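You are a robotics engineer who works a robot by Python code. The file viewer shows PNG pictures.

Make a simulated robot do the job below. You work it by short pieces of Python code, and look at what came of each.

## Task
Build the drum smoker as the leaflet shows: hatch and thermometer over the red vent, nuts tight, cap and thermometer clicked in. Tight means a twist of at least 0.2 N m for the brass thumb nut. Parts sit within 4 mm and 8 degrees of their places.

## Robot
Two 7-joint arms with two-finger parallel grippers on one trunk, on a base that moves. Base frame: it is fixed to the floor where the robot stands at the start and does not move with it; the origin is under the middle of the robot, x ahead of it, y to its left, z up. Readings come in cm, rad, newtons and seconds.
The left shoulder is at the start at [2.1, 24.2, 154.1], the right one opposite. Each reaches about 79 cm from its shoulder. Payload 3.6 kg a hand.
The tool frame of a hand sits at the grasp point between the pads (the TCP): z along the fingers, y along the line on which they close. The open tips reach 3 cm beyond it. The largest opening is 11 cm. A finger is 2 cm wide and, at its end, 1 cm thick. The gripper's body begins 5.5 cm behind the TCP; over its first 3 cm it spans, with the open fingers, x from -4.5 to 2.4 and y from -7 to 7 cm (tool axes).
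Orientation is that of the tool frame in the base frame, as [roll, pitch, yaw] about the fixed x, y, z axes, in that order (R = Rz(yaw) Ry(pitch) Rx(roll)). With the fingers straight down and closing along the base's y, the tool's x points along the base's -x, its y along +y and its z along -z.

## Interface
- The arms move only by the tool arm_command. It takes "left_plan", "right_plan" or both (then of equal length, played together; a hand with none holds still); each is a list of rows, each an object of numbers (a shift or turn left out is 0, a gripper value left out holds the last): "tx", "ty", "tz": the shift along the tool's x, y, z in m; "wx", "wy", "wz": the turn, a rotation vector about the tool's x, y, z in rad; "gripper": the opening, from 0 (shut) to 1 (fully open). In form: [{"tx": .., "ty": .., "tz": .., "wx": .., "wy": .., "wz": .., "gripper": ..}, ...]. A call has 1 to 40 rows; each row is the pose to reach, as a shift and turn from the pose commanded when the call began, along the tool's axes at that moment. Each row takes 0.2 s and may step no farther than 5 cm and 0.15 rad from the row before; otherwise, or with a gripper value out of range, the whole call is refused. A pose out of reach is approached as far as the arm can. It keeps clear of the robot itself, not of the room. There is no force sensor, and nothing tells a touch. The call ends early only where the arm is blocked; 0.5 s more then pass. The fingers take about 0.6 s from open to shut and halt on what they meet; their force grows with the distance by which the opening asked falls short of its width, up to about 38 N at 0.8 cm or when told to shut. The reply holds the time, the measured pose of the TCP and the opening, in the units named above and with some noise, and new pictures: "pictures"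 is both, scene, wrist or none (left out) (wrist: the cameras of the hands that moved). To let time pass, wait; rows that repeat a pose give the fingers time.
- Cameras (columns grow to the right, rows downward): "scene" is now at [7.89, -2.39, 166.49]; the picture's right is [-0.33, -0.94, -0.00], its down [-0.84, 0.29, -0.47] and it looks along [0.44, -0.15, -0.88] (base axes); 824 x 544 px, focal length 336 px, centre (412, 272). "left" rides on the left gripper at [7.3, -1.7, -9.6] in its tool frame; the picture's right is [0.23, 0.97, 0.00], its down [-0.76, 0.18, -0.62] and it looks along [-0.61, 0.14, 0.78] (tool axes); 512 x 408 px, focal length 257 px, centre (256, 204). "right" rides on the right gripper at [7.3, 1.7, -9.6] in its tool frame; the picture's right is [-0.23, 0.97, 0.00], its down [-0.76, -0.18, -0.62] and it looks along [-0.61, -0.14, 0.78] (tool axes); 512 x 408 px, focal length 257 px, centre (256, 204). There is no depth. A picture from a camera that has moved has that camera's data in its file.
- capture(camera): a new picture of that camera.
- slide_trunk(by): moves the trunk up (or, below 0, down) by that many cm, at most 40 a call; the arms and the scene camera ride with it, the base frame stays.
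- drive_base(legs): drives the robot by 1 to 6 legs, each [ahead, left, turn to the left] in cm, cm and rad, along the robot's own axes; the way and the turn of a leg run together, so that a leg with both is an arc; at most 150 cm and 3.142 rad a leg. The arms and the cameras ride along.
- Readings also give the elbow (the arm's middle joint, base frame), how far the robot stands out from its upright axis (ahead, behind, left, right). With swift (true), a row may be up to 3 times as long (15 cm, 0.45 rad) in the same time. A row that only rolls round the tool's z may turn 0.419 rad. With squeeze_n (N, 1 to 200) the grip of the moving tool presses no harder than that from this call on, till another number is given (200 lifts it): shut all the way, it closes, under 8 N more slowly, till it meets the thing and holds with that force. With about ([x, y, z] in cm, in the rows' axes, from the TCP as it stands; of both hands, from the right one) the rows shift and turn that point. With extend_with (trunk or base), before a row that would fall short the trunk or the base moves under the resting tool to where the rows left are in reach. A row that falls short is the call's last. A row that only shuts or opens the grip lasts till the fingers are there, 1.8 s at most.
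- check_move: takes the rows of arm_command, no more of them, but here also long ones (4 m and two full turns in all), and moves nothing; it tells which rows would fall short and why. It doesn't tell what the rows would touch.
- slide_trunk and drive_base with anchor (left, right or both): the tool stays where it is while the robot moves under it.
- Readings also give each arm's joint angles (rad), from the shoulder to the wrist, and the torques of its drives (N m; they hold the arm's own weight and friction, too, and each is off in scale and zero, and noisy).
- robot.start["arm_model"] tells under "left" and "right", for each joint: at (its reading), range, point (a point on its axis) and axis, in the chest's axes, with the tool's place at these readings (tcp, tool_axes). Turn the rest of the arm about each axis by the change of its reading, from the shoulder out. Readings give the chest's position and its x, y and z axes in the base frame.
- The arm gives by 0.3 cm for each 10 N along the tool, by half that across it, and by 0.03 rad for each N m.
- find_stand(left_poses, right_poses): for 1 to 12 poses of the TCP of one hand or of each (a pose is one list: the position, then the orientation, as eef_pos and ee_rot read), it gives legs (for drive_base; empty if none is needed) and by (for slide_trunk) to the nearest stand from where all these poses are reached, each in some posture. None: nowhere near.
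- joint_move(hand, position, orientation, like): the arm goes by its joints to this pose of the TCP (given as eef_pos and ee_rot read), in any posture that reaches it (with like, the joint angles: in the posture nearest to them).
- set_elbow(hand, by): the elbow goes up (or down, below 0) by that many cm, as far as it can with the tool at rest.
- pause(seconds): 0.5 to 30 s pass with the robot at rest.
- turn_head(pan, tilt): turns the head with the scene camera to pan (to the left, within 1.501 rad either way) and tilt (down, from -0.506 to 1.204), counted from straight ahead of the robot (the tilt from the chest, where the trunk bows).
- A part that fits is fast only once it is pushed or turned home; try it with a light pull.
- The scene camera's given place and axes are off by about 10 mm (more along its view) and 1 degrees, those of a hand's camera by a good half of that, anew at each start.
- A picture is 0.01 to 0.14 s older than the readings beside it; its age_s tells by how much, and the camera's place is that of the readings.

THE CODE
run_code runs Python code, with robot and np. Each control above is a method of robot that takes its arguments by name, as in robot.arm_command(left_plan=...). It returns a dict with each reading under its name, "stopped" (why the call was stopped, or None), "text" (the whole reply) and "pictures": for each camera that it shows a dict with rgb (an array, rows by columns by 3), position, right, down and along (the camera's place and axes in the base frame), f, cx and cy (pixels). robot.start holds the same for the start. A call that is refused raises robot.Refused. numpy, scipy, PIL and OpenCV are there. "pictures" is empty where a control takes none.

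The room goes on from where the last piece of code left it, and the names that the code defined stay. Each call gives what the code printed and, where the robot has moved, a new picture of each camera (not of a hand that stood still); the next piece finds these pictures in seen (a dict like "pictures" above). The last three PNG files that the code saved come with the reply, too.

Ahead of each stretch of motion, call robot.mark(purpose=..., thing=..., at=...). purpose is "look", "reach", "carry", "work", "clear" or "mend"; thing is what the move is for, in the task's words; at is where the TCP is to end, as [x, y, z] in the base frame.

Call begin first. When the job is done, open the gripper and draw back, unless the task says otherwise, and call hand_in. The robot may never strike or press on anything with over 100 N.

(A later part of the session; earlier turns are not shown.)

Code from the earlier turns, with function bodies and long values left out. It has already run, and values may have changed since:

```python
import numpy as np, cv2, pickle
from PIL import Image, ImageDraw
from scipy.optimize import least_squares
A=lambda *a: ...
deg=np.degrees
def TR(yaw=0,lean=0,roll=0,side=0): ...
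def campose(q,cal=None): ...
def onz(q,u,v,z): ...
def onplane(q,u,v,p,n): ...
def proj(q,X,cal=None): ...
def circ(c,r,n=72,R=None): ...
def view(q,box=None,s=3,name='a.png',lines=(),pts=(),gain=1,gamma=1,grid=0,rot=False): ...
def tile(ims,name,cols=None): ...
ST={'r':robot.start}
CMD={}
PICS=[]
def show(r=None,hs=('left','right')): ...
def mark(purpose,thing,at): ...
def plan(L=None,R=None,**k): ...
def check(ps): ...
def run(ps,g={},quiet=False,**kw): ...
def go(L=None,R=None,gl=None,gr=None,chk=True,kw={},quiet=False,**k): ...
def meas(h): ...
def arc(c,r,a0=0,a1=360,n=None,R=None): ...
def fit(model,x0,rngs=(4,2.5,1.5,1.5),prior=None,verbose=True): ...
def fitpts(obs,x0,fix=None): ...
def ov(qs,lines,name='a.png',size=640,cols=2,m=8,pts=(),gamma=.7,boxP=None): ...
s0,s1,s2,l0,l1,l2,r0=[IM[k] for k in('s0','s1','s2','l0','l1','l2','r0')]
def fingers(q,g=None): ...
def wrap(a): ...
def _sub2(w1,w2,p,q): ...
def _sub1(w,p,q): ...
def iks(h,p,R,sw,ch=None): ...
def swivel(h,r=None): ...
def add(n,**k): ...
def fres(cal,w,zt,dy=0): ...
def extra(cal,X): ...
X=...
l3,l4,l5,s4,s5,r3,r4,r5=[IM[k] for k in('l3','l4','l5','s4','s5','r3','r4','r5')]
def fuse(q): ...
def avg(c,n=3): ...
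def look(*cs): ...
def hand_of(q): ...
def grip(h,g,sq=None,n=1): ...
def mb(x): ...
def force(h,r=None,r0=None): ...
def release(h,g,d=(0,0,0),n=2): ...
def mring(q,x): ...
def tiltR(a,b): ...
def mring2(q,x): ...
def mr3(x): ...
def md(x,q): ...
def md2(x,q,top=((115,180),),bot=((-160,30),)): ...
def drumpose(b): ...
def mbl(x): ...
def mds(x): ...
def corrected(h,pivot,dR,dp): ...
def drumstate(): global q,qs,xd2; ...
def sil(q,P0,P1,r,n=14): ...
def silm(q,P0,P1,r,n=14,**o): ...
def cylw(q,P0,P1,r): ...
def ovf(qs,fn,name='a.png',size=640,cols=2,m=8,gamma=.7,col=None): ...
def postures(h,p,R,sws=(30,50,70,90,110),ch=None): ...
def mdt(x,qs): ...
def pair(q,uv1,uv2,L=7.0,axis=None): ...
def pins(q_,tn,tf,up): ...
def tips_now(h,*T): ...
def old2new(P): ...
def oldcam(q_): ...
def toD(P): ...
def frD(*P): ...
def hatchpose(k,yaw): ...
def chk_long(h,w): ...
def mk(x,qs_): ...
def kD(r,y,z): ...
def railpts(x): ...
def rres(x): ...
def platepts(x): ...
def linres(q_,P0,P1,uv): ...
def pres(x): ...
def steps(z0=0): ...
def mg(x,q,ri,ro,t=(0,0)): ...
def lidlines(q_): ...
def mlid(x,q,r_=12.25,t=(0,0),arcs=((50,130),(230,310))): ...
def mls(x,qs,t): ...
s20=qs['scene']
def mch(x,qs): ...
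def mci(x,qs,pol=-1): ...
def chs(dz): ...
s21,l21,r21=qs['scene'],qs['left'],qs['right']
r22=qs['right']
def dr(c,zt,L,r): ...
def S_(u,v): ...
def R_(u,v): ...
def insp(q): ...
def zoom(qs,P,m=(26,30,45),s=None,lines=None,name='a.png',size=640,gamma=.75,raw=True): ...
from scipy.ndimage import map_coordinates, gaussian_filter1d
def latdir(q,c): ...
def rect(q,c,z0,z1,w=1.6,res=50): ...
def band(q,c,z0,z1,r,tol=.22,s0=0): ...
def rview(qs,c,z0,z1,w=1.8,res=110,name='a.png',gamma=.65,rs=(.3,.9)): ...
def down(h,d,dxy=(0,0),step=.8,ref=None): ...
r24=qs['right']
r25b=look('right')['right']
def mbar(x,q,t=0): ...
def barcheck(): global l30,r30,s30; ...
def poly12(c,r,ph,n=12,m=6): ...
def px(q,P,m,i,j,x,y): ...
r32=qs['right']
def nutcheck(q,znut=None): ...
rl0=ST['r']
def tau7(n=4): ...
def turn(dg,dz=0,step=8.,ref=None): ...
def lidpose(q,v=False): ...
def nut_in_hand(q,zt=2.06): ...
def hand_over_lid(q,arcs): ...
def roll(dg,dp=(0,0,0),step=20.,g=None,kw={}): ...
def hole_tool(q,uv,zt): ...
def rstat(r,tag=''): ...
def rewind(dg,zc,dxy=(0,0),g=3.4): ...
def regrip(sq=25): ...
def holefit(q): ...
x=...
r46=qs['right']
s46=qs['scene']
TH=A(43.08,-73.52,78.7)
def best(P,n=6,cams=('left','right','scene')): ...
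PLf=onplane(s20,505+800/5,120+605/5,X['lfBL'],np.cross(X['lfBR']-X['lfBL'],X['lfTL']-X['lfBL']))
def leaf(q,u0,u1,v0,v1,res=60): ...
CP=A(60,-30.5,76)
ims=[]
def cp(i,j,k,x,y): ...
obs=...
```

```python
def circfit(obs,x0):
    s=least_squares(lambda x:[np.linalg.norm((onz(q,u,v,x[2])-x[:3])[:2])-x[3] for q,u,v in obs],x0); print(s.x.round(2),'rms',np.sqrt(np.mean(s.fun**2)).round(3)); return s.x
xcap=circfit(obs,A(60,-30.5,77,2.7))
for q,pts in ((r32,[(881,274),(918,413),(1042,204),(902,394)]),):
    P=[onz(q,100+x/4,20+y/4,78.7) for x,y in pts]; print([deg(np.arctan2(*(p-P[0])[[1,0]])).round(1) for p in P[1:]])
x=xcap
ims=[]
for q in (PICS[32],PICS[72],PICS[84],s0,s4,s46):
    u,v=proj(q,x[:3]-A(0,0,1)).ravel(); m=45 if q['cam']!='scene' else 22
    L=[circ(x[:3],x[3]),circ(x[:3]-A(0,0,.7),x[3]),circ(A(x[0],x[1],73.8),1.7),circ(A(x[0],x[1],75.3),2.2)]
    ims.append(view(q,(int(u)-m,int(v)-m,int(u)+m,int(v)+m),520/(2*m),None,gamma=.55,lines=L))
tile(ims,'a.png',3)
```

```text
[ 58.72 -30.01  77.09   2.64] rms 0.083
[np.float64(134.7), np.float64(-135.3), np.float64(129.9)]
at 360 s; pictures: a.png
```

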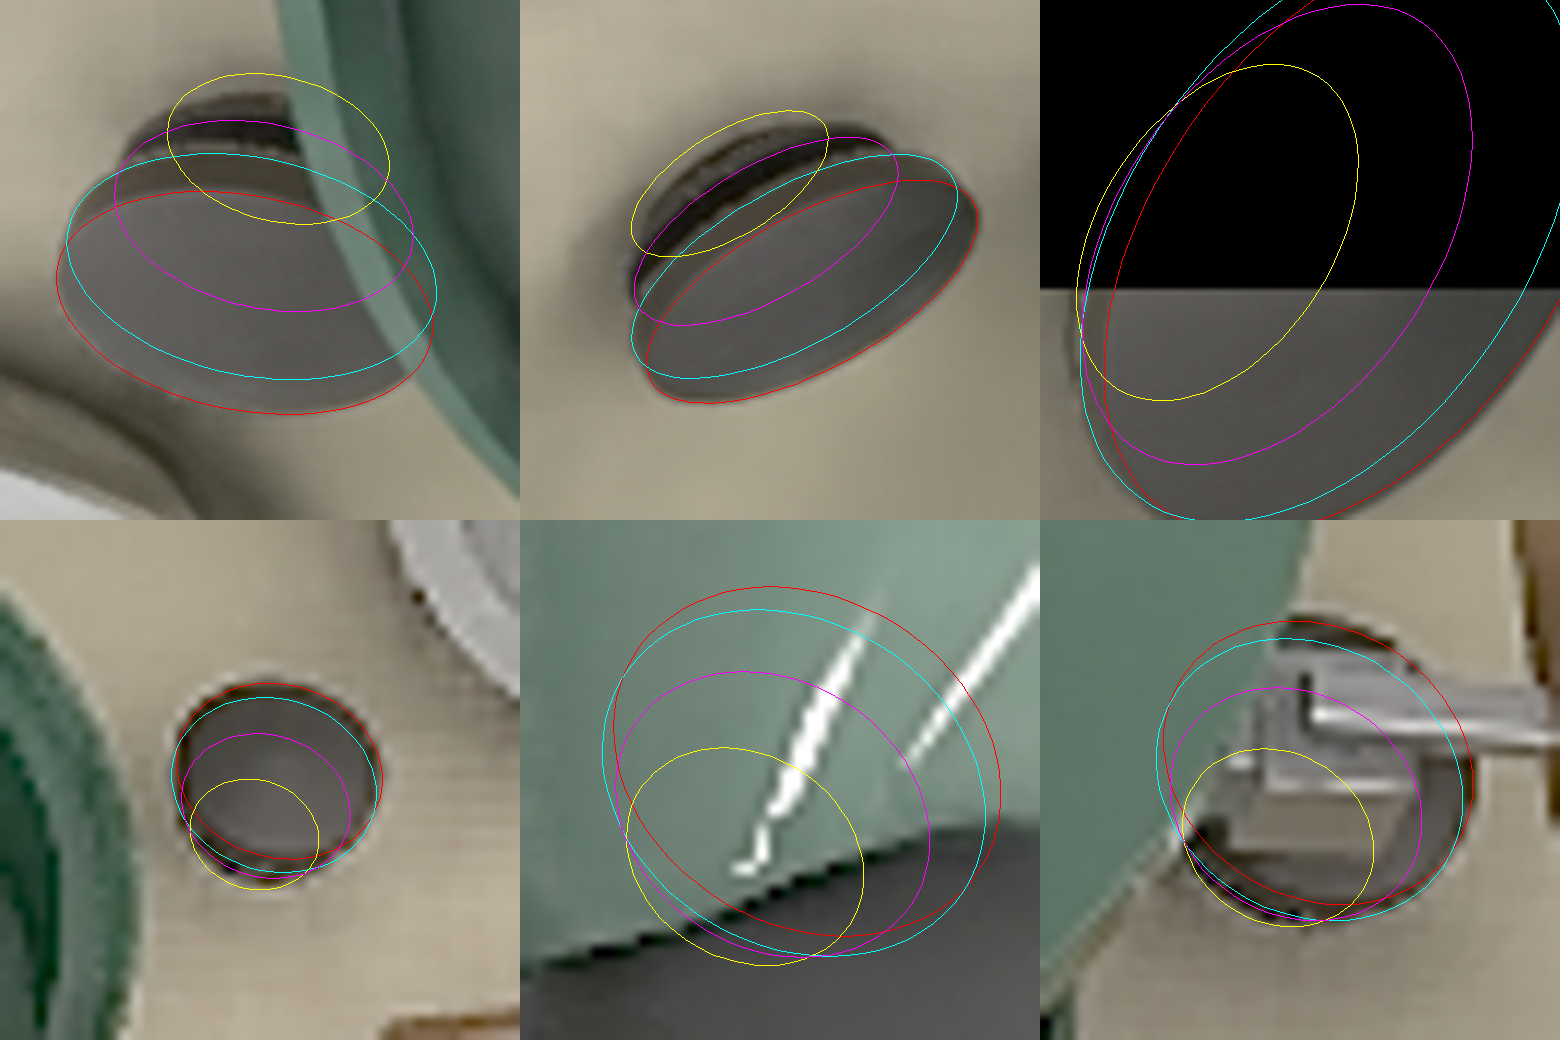

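```python
p,R=CMD['right']
mark('clear','brass thumb nut',p+A(0,0,6))
release('right',3.5/11,(.05,0,.1),n=1)
p,R=CMD['right']
mark('reach','thermometer',TH+A(0,0,1.5))
Rn=TR(4.4,0)
w=[(p+A(0,0,6),R),(A(52.5,-30,114.5),TR(-45,0)),(A(45,-62,102),TR(-12,0)),(TH+A(0,0,11),Rn),(TH+A(0,0,4.2),Rn)]
ps=plan(R=w,rc=3); n=len(ps['right'])
go(R=w,rc=3,gr=[3.5/11]*3+list(np.linspace(3.5/11,5.8/11,n-6))+[5.8/11]*3)
print('left',force('left',r0=rl0))
qs=look('right','scene'); r53=qs['right']; s53=qs['scene']; print(lidpose(s53))
xt=fit(lambda x:[(r53,arc(np.r_[x[:2],78.7],x[2]),dict(cen=np.r_[x[:2],78.7],pol=-1))],np.r_[TH[:2],2.05],rngs=(4,2,1.2)); print(xt[:2]-hand_of(r53)[0][:2])
view(r53,(200,100,330,220),8,'a.png',gamma=.8,grid=10,lines=[circ(np.r_[xt[:2],78.7],xt[2]),circ(np.r_[xt[:2],78.7],.25)]);
```

```text
t 365.7 stopped None
right [ 43.17 -73.57  82.93] z [-0.003 -0.001 -1.   ] y [-0.074  0.997 -0.001] gap 5.85 err [ 0.09 -0.05  0.03] [-0.05  0.17 -0.14]
   q [1.325, 1.44, -2.222, 1.311, 2.053, -0.737, -0.143] tau [5.66, 5.21, 4.12, -1.16, -0.01, -0.09, 0.05] elbow [ 27. -66. 125.]
left (array([-0.5, -0.8,  6.9]), array([0.08, 0.06, 0.03]))
(array([ 46.8 , -11.17]), array([ 54.68, -11.82]), np.float64(-4.69))
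[ 43.155 -73.579   2.065] sd [0.005 0.006 0.004] | [(69, 0.12)]
[-0.047  0.046]
at 366 s; pictures: scene, right, a.png
```

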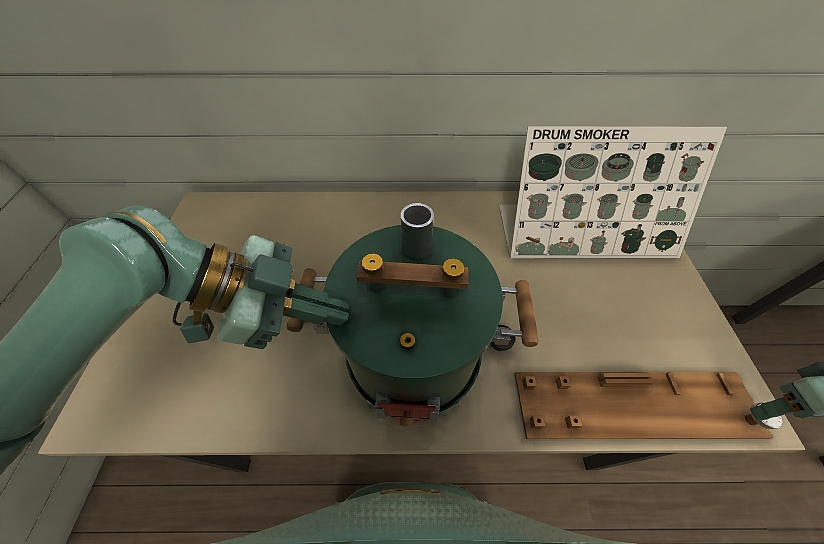

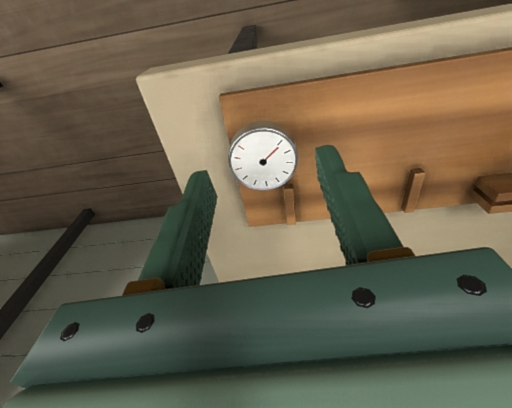

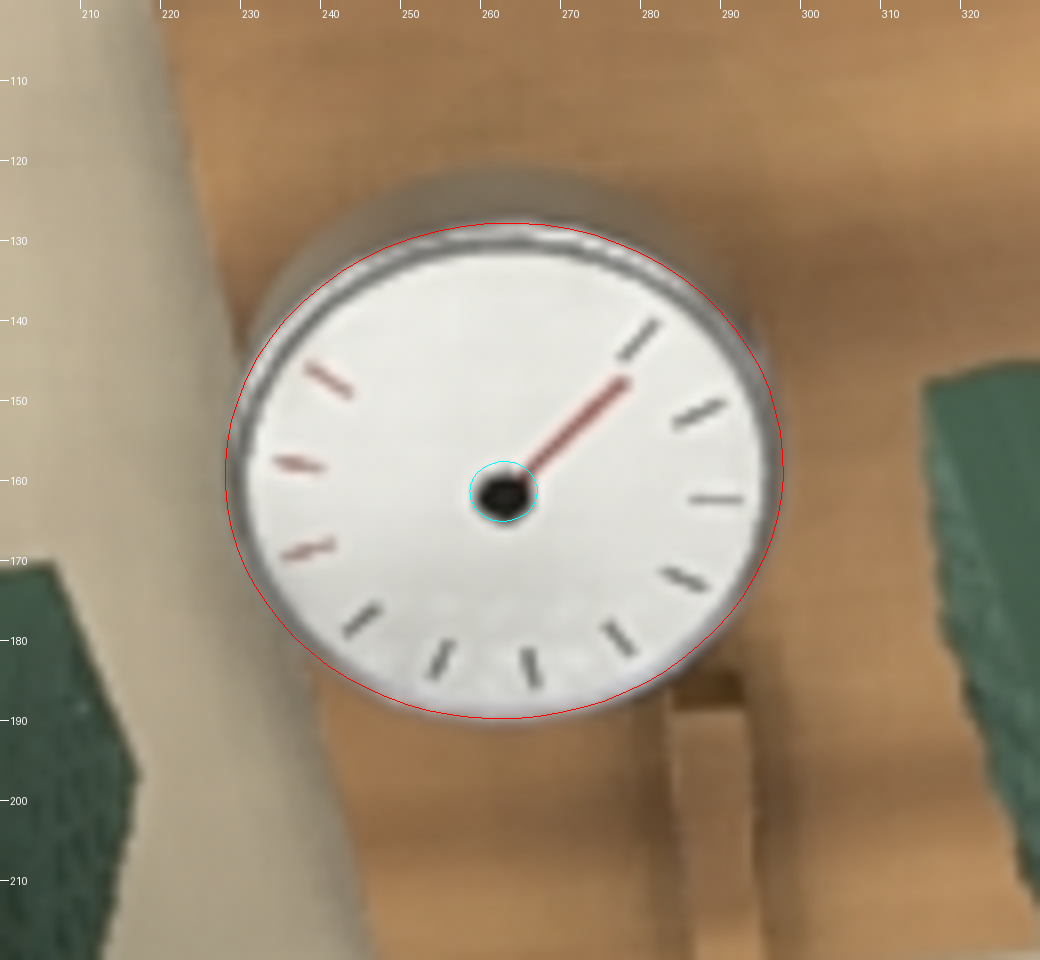

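```python
p,R=CMD['right']
pg=A(p[0]-.02,p[1]+.04,80.2)
run({'right':[(A(pg[0],pg[1],81.4),R),(pg,R)]},{},quiet=True)
grip('right',0,sq=200)
r54=look('right')['right']
def dial_in_hand(q,zt=1.5):
    ph,Rh=hand_of(q); c0=ph+Rh@A(0,0,zt)
    x=fit(lambda x:[(q,arc(np.r_[x[:2],c0[2]],x[2]),dict(cen=np.r_[x[:2],c0[2]],pol=-1))],np.r_[c0[:2],1.95],rngs=(4,2,1.2),verbose=False)
    im=np.asarray(q['rgb'],float)[175:205,248:278].mean(-1); m=np.clip(70-im,0,None); vv,uu=np.mgrid[175:205,248:278]+.5
    uv=((m*uu).sum()/m.sum(),(m*vv).sum()/m.sum())
    return (Rh.T@(np.r_[x[:2],c0[2]]-ph)).round(3),x[2].round(3),np.round(uv,2),hole_tool(q,uv,zt-.12)
print(dial_in_hand(r54))
BO=A(46.82,-11.19,102.65)
if 3.8<ST['r']['right_finger_gap']<4.3:
    mark('carry','thermometer',A(BO[0],BO[1],105.4))
    tg=A(BO[0]-.15,BO[1],109.2); Rt=TR(0,0)
    w=[(pg+A(0,0,8),R),(A(44.5,-58,102),R),(A(46,-32,113),Rt),(tg+A(0,0,3.5),Rt),(tg,Rt)]
    r0_=ST['r']
    run({'right':[(pg+A(0,0,.7),R),(pg+A(0,0,2),R),(pg+A(0,0,4),R)]},{},quiet=True); print(force('right',r0=r0_),meas('right')[0]-CMD['right'][0])
    w[0]=(pg+A(0,0,10),R)
    go(R=w,rc=4)
    qs=look(); s55,l55,r55=qs['scene'],qs['left'],qs['right']; print(dial_in_hand(r55))
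    rview([s55,l55,r55],BO,100.5,109,rs=(.3,.9,2.1),w=2.6,res=90)
```

```text
right gap 4.0 t 367.5 err [ 0.15 -0.07 -0.05]
(array([-0.117, -0.017,  1.5  ]), np.float64(1.979), array([264.26, 187.79]), array([0.115, 0.087, 1.38 ]))
(array([-2.9, -0.1,  3.5]), array([-0.09, -0.42, -0.04])) [ 0.174 -0.065  0.12 ]
t 373.4 stopped None
right [ 46.64 -11.17 109.29] z [ 0.001  0.003 -1.   ] y [-0.004  1.     0.003] gap 4.0 err [-0.03  0.02  0.09] [ 0.15 -0.06  0.25]
   q [1.705, 0.223, -1.632, 2.089, 2.168, -1.812, 2.431] tau [12.6, 0.32, 7.21, 0.03, 0.08, 0.01, 0.02] elbow [ 52. -40. 130.]
(array([-0.127, -0.013,  1.5  ]), np.float64(1.981), array([263.62, 188.46]), array([0.081, 0.047, 1.38 ]))
at 373 s; pictures: scene, right, a.png
```

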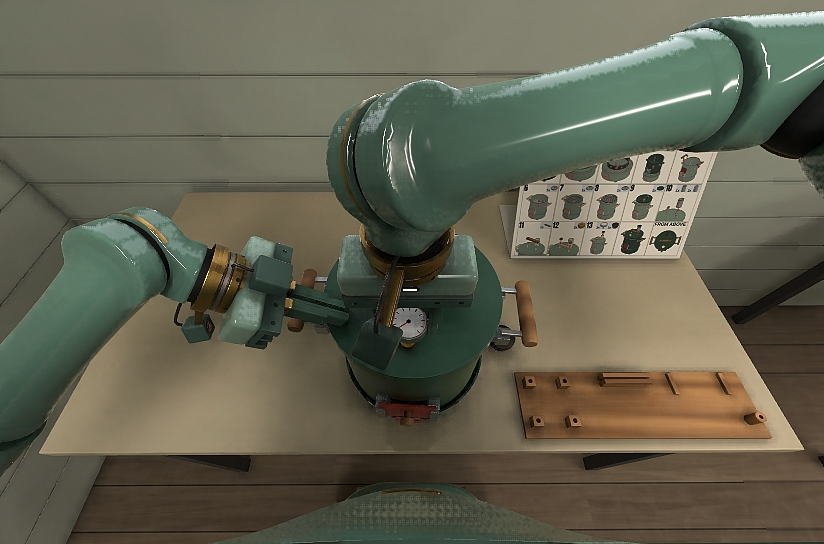

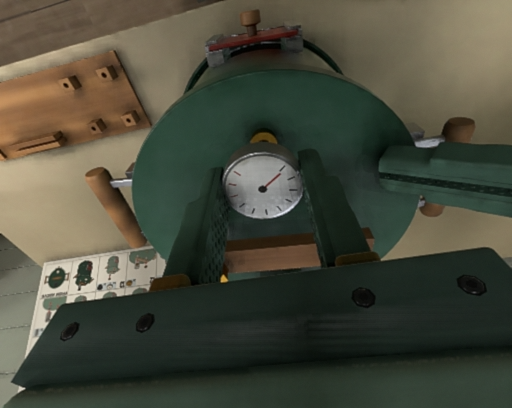

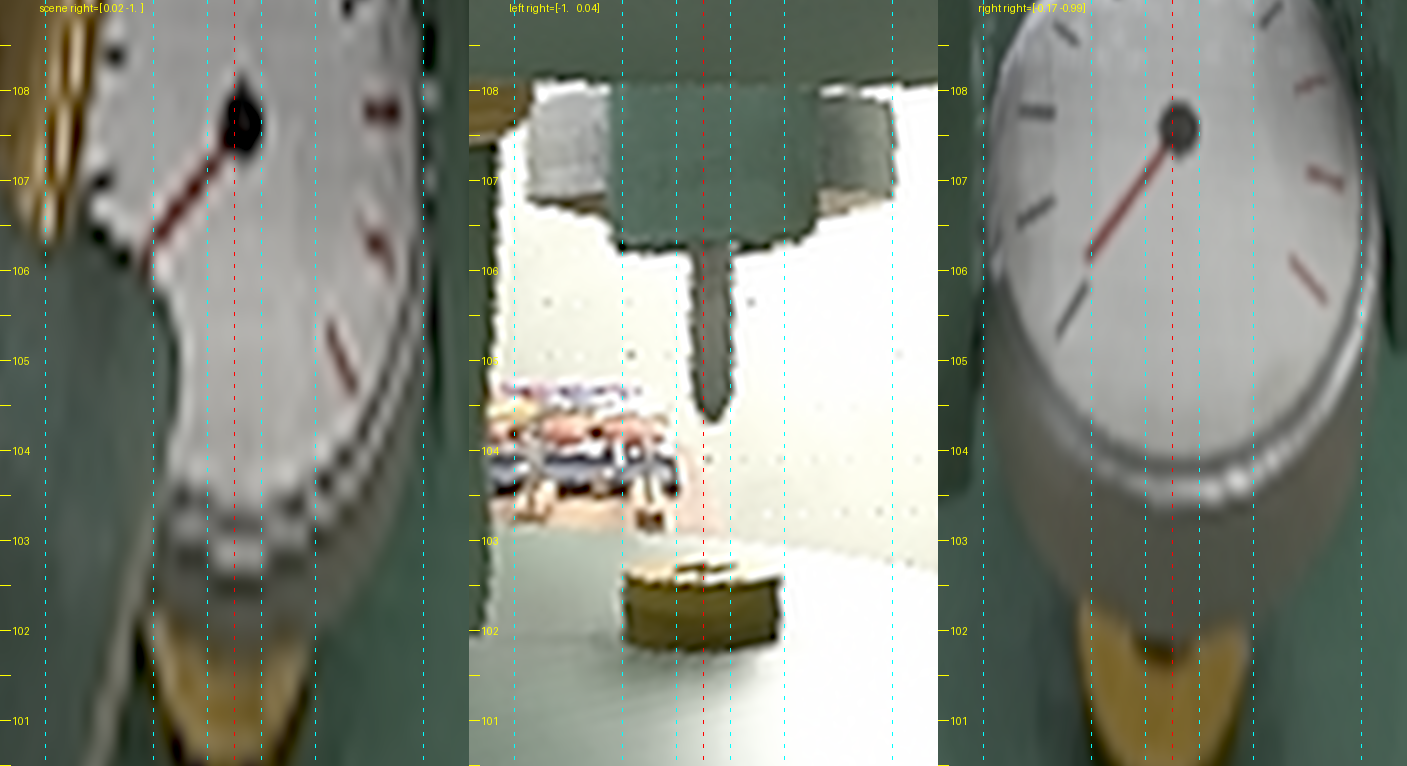

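```python
p,R=CMD['right']
run({'right':[(p+A(.04,.13,-.7),R),(p+A(.04,.13,-1.4),R)]},{},quiet=True); show(hs=('right',))
qs=look(); s55,l55,r55=qs['scene'],qs['left'],qs['right']
rview([s55,l55,r55],BO,99.5,108,rs=(.3,.9,2.1),w=2.6,res=90)
```

```text
t 374.1 stopped None
right [ 46.79 -11.05 107.87] z [-0.001  0.001 -1.   ] y [-0.004  1.     0.001] gap 4.0 err [0.08 0.01 0.07] [0.03 0.06 0.25]
   q [1.674, 0.216, -1.653, 2.079, 2.122, -1.799, 2.423] tau [11.97, 0.47, 7.43, 0.31, 0.06, 0.0, -0.04] elbow [ 52. -39. 129.]
at 374 s; pictures: scene, right, a.png
```

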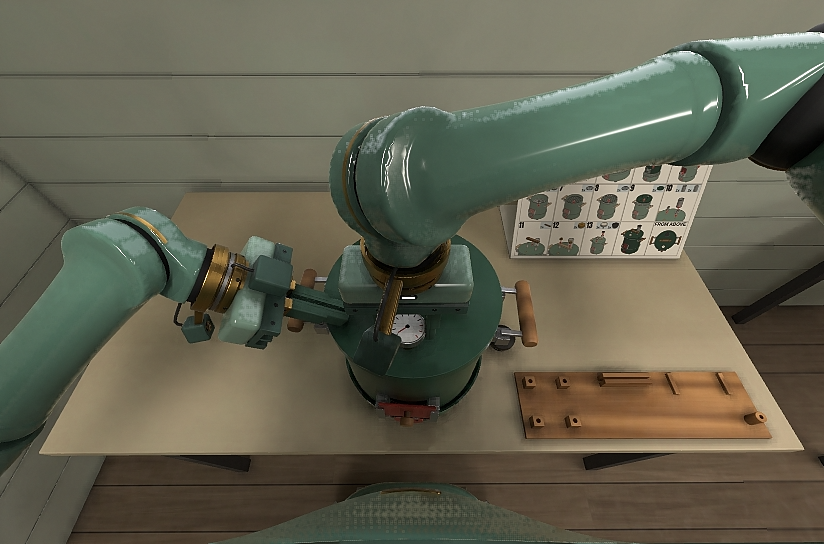

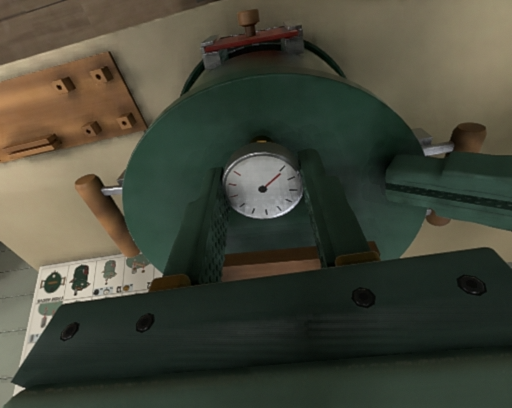

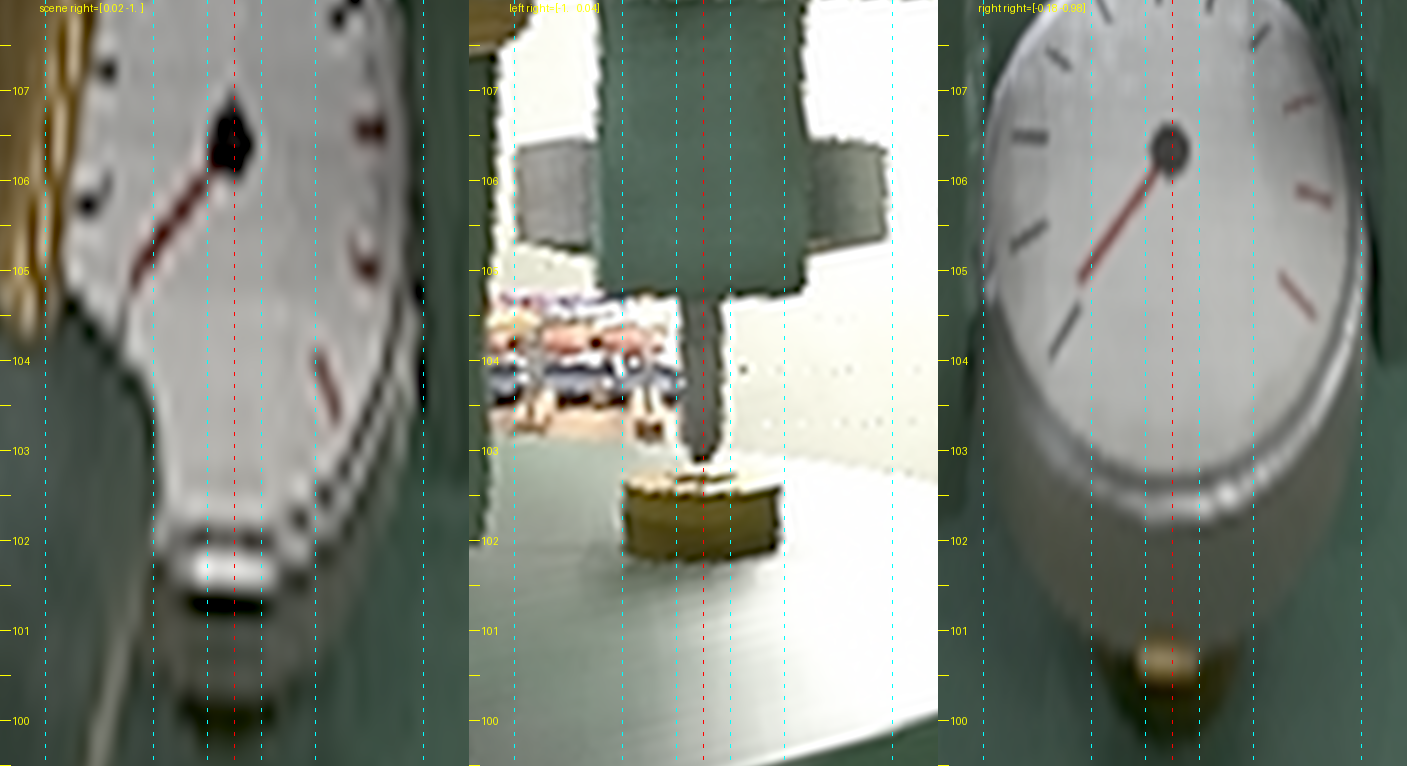

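```python
mark('work','thermometer',CMD['right'][0]-A(0,0,2.7))
r_th=ST['r']
f,e=down('right',2.0,step=.5,ref=r_th)
if f[2]<8:
    f,e=down('right',.6,step=.2,ref=r_th)
l56=look('left')['left']; rview([l55,l56],BO,100.5,107,rs=(.3,.9,2.1),w=2.6,res=110); print('left',force('left',r0=rl0)[0])
```

```text
z 105.8 err [ 0.22 -0.06  0.3 ] F [ 1.4 -0.3  6.3] M [-0.05  0.26  0.04] gap 4.0 None
z 105.2 err [ 0.14 -0.02  0.3 ] F [ 1.2 -4.9  9. ] M [0.18 0.18 0.01] gap 4.0 None
left [-2.2  0.6  8.3]
at 376 s; pictures: scene, right, a.png
```

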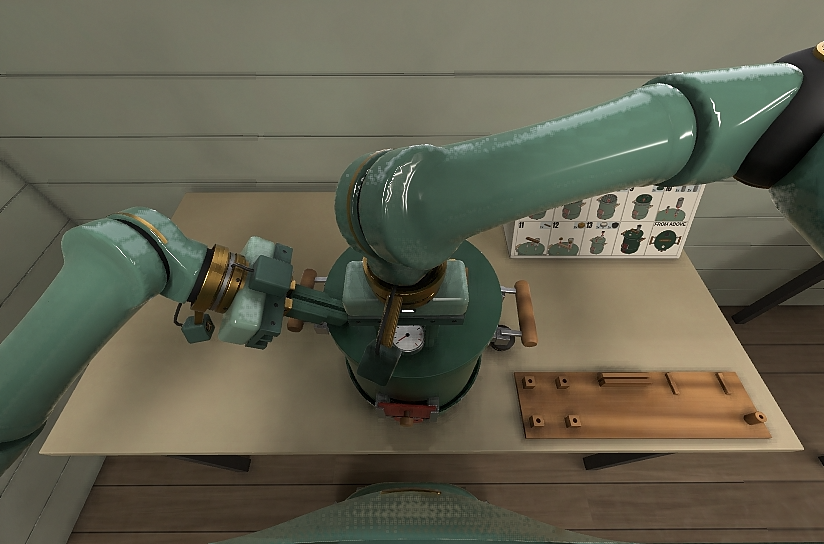

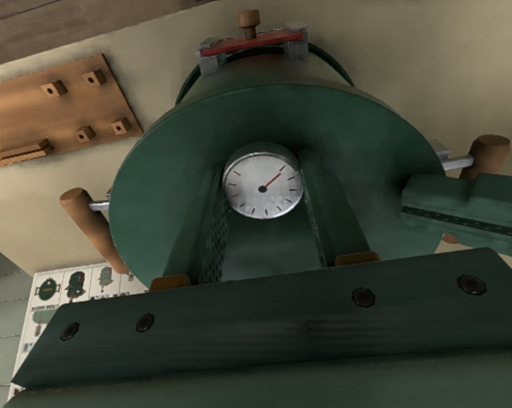

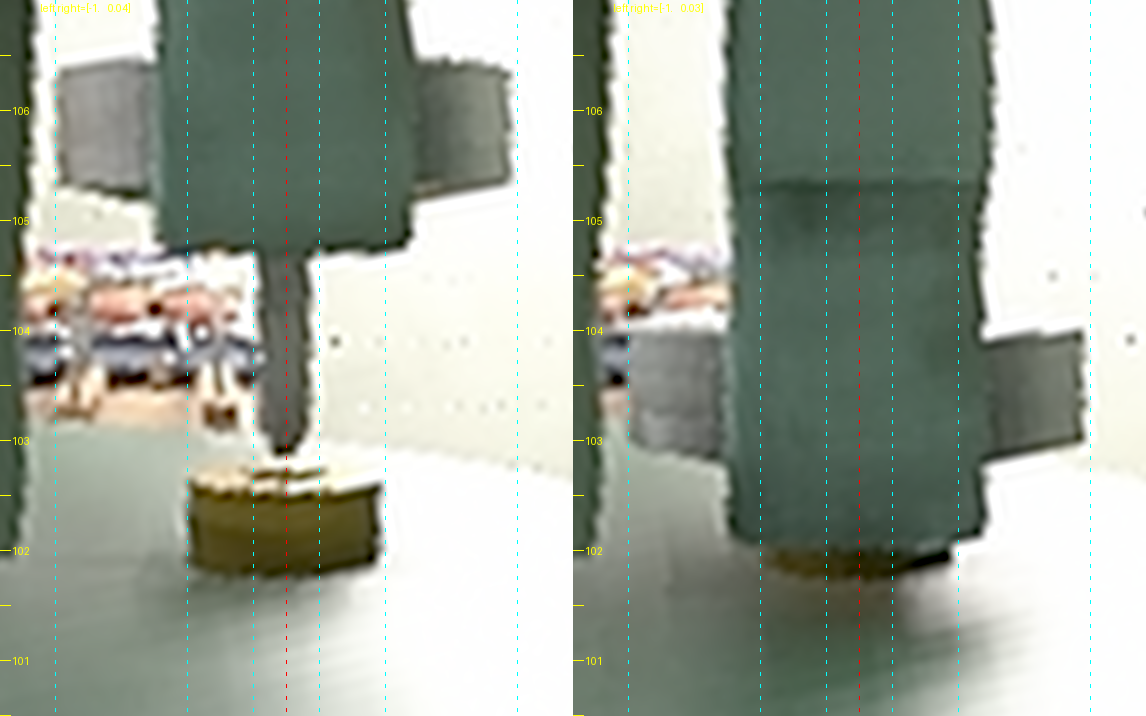

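```python
z0=meas('right')[0][2]
f,e=down('right',.3,step=.15,ref=r_th); print(z0,meas('right')[0][2])
qs=look('left','scene','right'); l57=qs['left']; print(lidpose.__name__, 'left',force('left',r0=rl0)[0], dial_in_hand(qs['right']))
rview([l56,l57],BO,100.5,107,rs=(.3,.9,2.1),w=2.6,res=110)
```

```text
z 104.9 err [ 0.14 -0.01  0.6 ] F [ 1.2 -6.5 17.5] M [ 0.15  0.18 -0.01] gap 4.0 None
105.5 105.5
lidpose left [-1.3  1.1  7.8] (array([-0.016, -0.011,  1.5  ]), np.float64(2.094), array([263.18, 188.78]), array([0.067, 0.021, 1.38 ]))
at 377 s; pictures: scene, a.png
```

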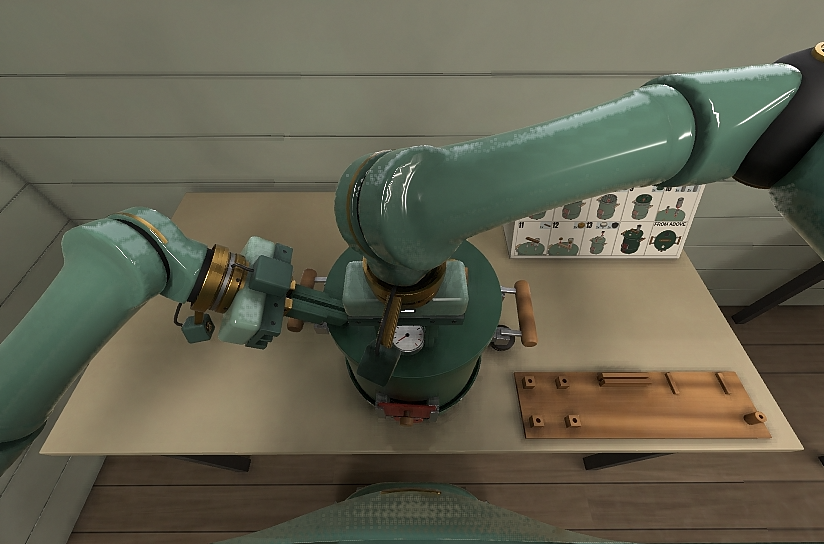

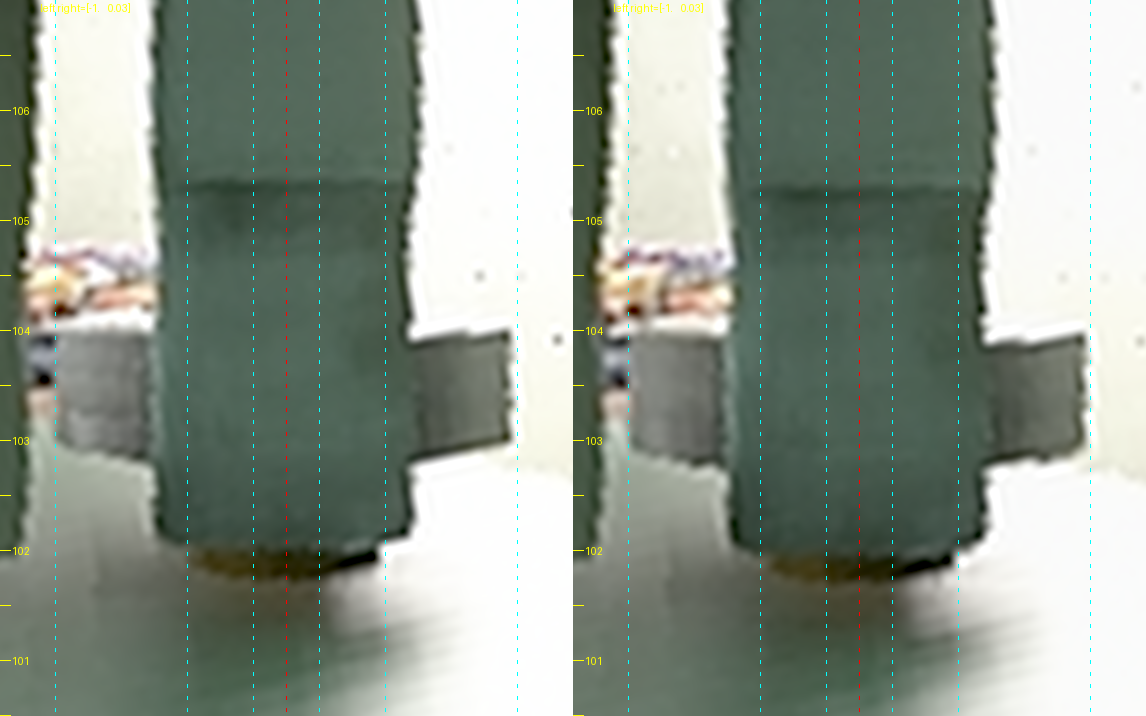

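```python
p,R=CMD['right']
run({'right':[(p+A(0,0,.45),R),(p+A(0,0,.85),R)]},{},quiet=True)
print(force('right',r0=r_th),meas('right')[0],meas('right')[0]-CMD['right'][0],'left',force('left',r0=rl0)[0])
qs=look('left','right'); l58=qs['left']; print(dial_in_hand(qs['right']))
rview([l57,l58],BO,99,106,rs=(.3,.9,2.1),w=3.2,res=110)
```

```text
(array([ 1.4, -1. , -8.1]), array([-0.26,  0.15, -0.02])) [ 46.856 -11.065 105.51 ] [ 0.146 -0.005 -0.24 ] left [-0.4 -1.2  7.8]
(array([-0.014, -0.006,  1.5  ]), np.float64(2.089), array([263.39, 188.61]), array([0.075, 0.034, 1.38 ]))
at 377 s; pictures: scene, a.png
```

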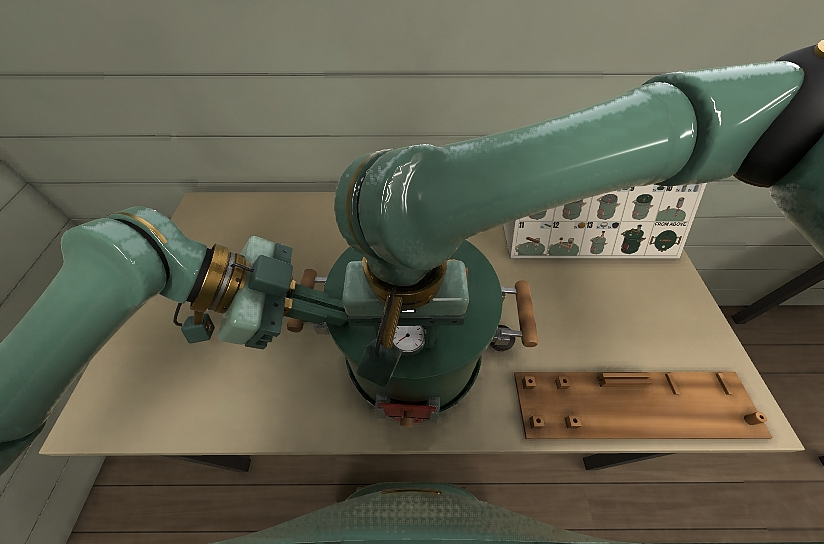

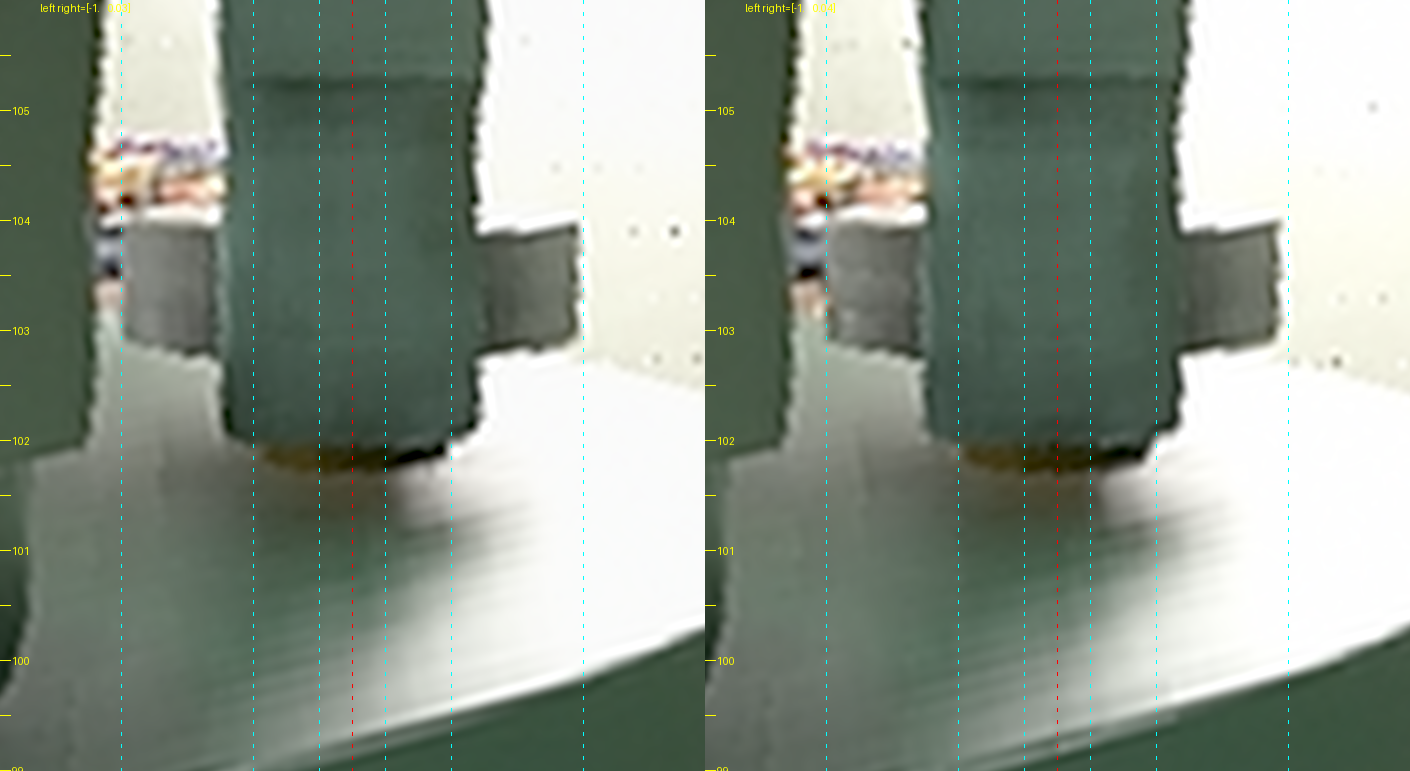

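```python
p,R=CMD['right']
mark('clear','thermometer',p+A(0,0,6))
release('right',5.6/11,(.08,0,-.22),n=1)
p,R=CMD['right']
Rc_=TR(90,25); ax=Rc_[:,2]; print(ax)
CAPC=A(58.72,-30.01,76.75); PGC=CAPC-1.9*ax
mark('reach','cap',PGC)
w=[(p+A(0,0,7.5),R),(A(49,-32,113),TR(35,5)),(A(57,-43.5,104),TR(80,22)),(PGC-14*ax,Rc_),(PGC-5.5*ax,Rc_)]
pl,Rl_=CMD['left']
wl=[(pl+A(0,.6,2),Rl_),(A(49,8,112),Rl_)]
ps=plan(L=wl,R=w,rc=3); n=len(ps['right']); print(n,check(ps))
# left hand lifts off within the first rows, then rests
pl_=plan(L=wl,rc=2,v=2.5)['left']; ps['left']=list(pl_)+[pl_[-1]]*(n-len(pl_)); print(check(ps))
g=[5.6/11]*3+list(np.linspace(5.6/11,7.2/11,n-6))+[7.2/11]*3
r=run(ps,{'right':g})
qs=look(); s59,l59,r59=qs['scene'],qs['left'],qs['right']
view(r59,(180,60,350,230),6,'a.png',gamma=.6,grid=10,lines=[circ(xcap[:3],xcap[3])]);
view(l59,(170,90,380,220),6,'b.png',gamma=.8,grid=10);
```

```text
[ 0.     0.423 -0.906]
22 every row is in reach
every row is in reach
t 383.0 stopped None
left [ 49.12   8.   111.99] z [ 0.065 -0.764 -0.643] y [ 0.996  0.086 -0.002] gap 0.42 err [ 0.12  0.   -0.01] [-0.03  0.09 -0.06]
   q [0.274, 1.044, -0.131, 2.344, 2.229, -1.534, -0.204] tau [6.06, 7.15, 5.56, 2.18, 0.47, 0.66, 0.01] elbow [ 27.  39. 113.]
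right [ 58.87 -33.22  83.44] z [-0.005  0.425 -0.905] y [-1.     0.001  0.006] gap 7.2 err [ 0.15 -0.09 -0.02] [ 0.15  0.34 -0.08]
   q [0.749, 0.822, -1.183, 1.541, 1.714, -1.18, -0.723] tau [10.89, 5.43, 6.13, 3.62, 0.27, 0.23, 0.01] elbow [ 37. -57. 111.]
at 383 s; pictures: scene, right, left, a.png, b.png
```

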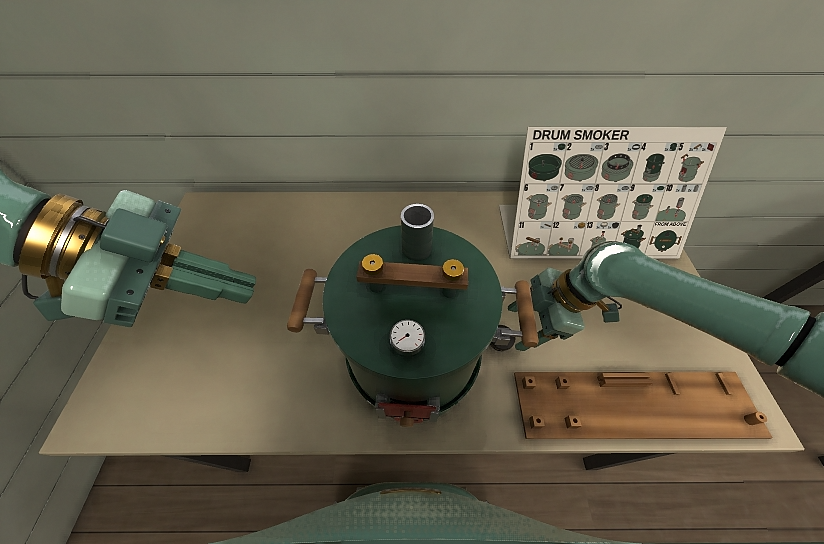

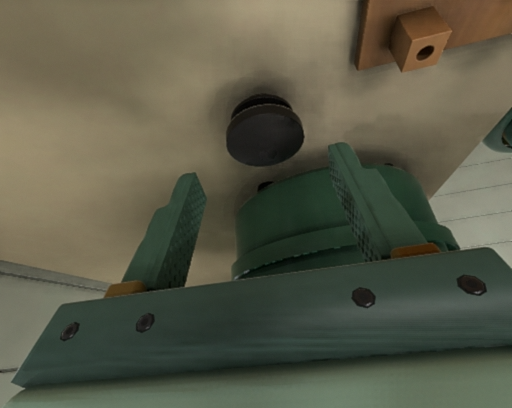

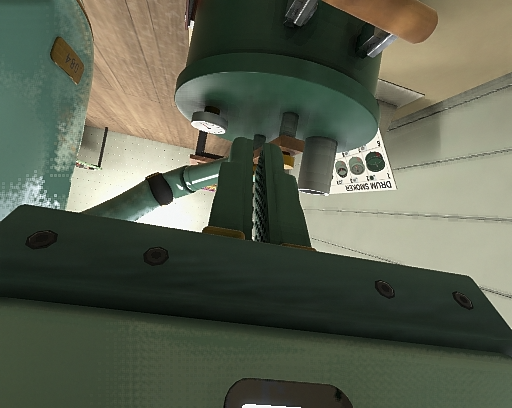

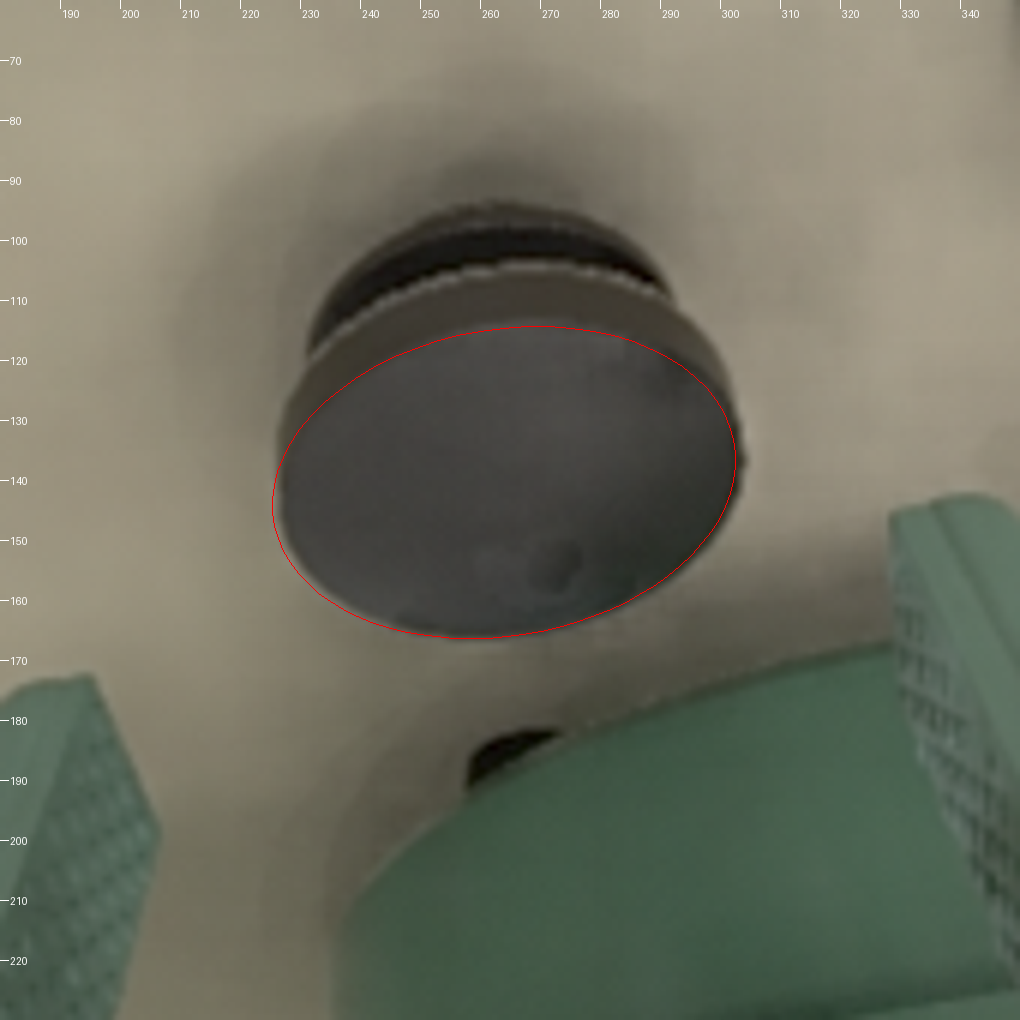

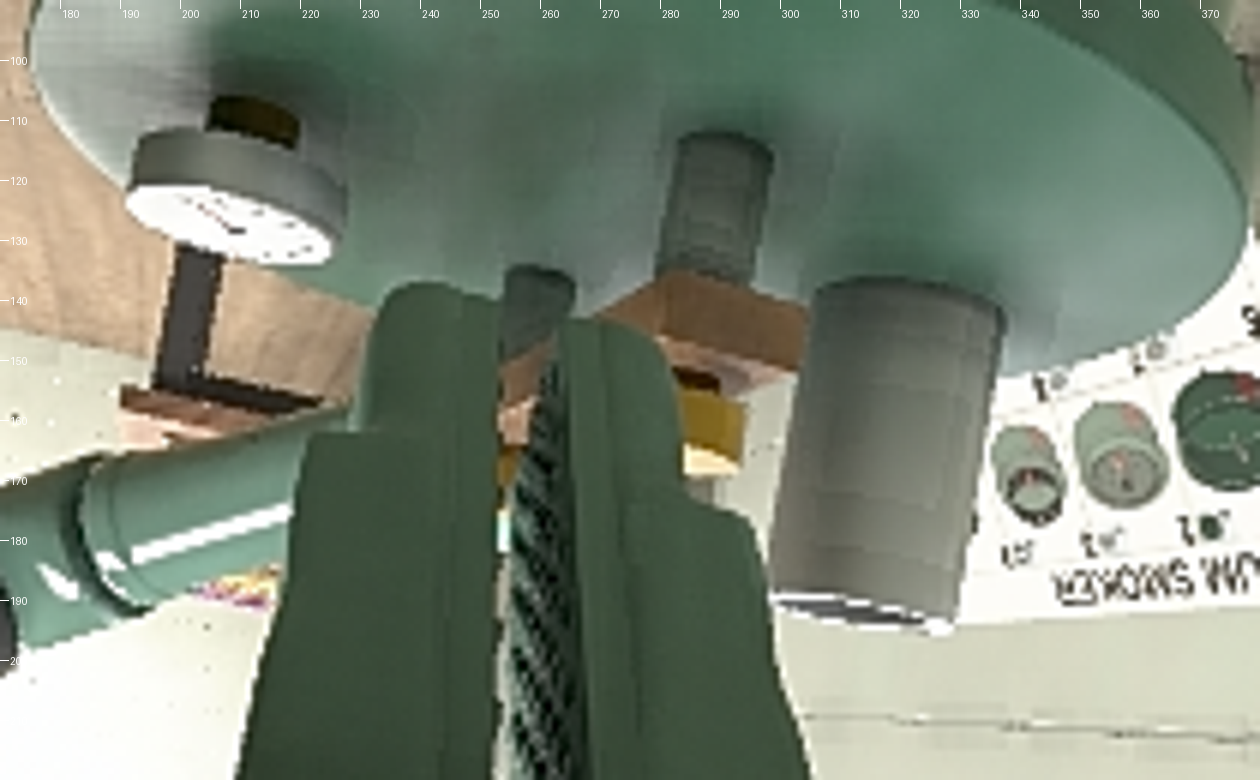

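```python
pg=PGC+A(-.2,.05,0)
go(R=[(pg,Rc_)],v=2.5,quiet=True)
grip('right',0,sq=200)
r60=look('right')['right']; ph,Rh=hand_of(r60)
view(r60,(190,100,340,250),7,'a.png',gamma=.6,grid=10,lines=[circ(A(58.65,-30.01,77.09),2.62)]); print(ph)
```

```text
right gap 5.27 t 385.2 err [ 0.08  0.   -0.  ]
[ 58.616 -30.785  78.494]
at 385 s; pictures: scene, right, a.png
```

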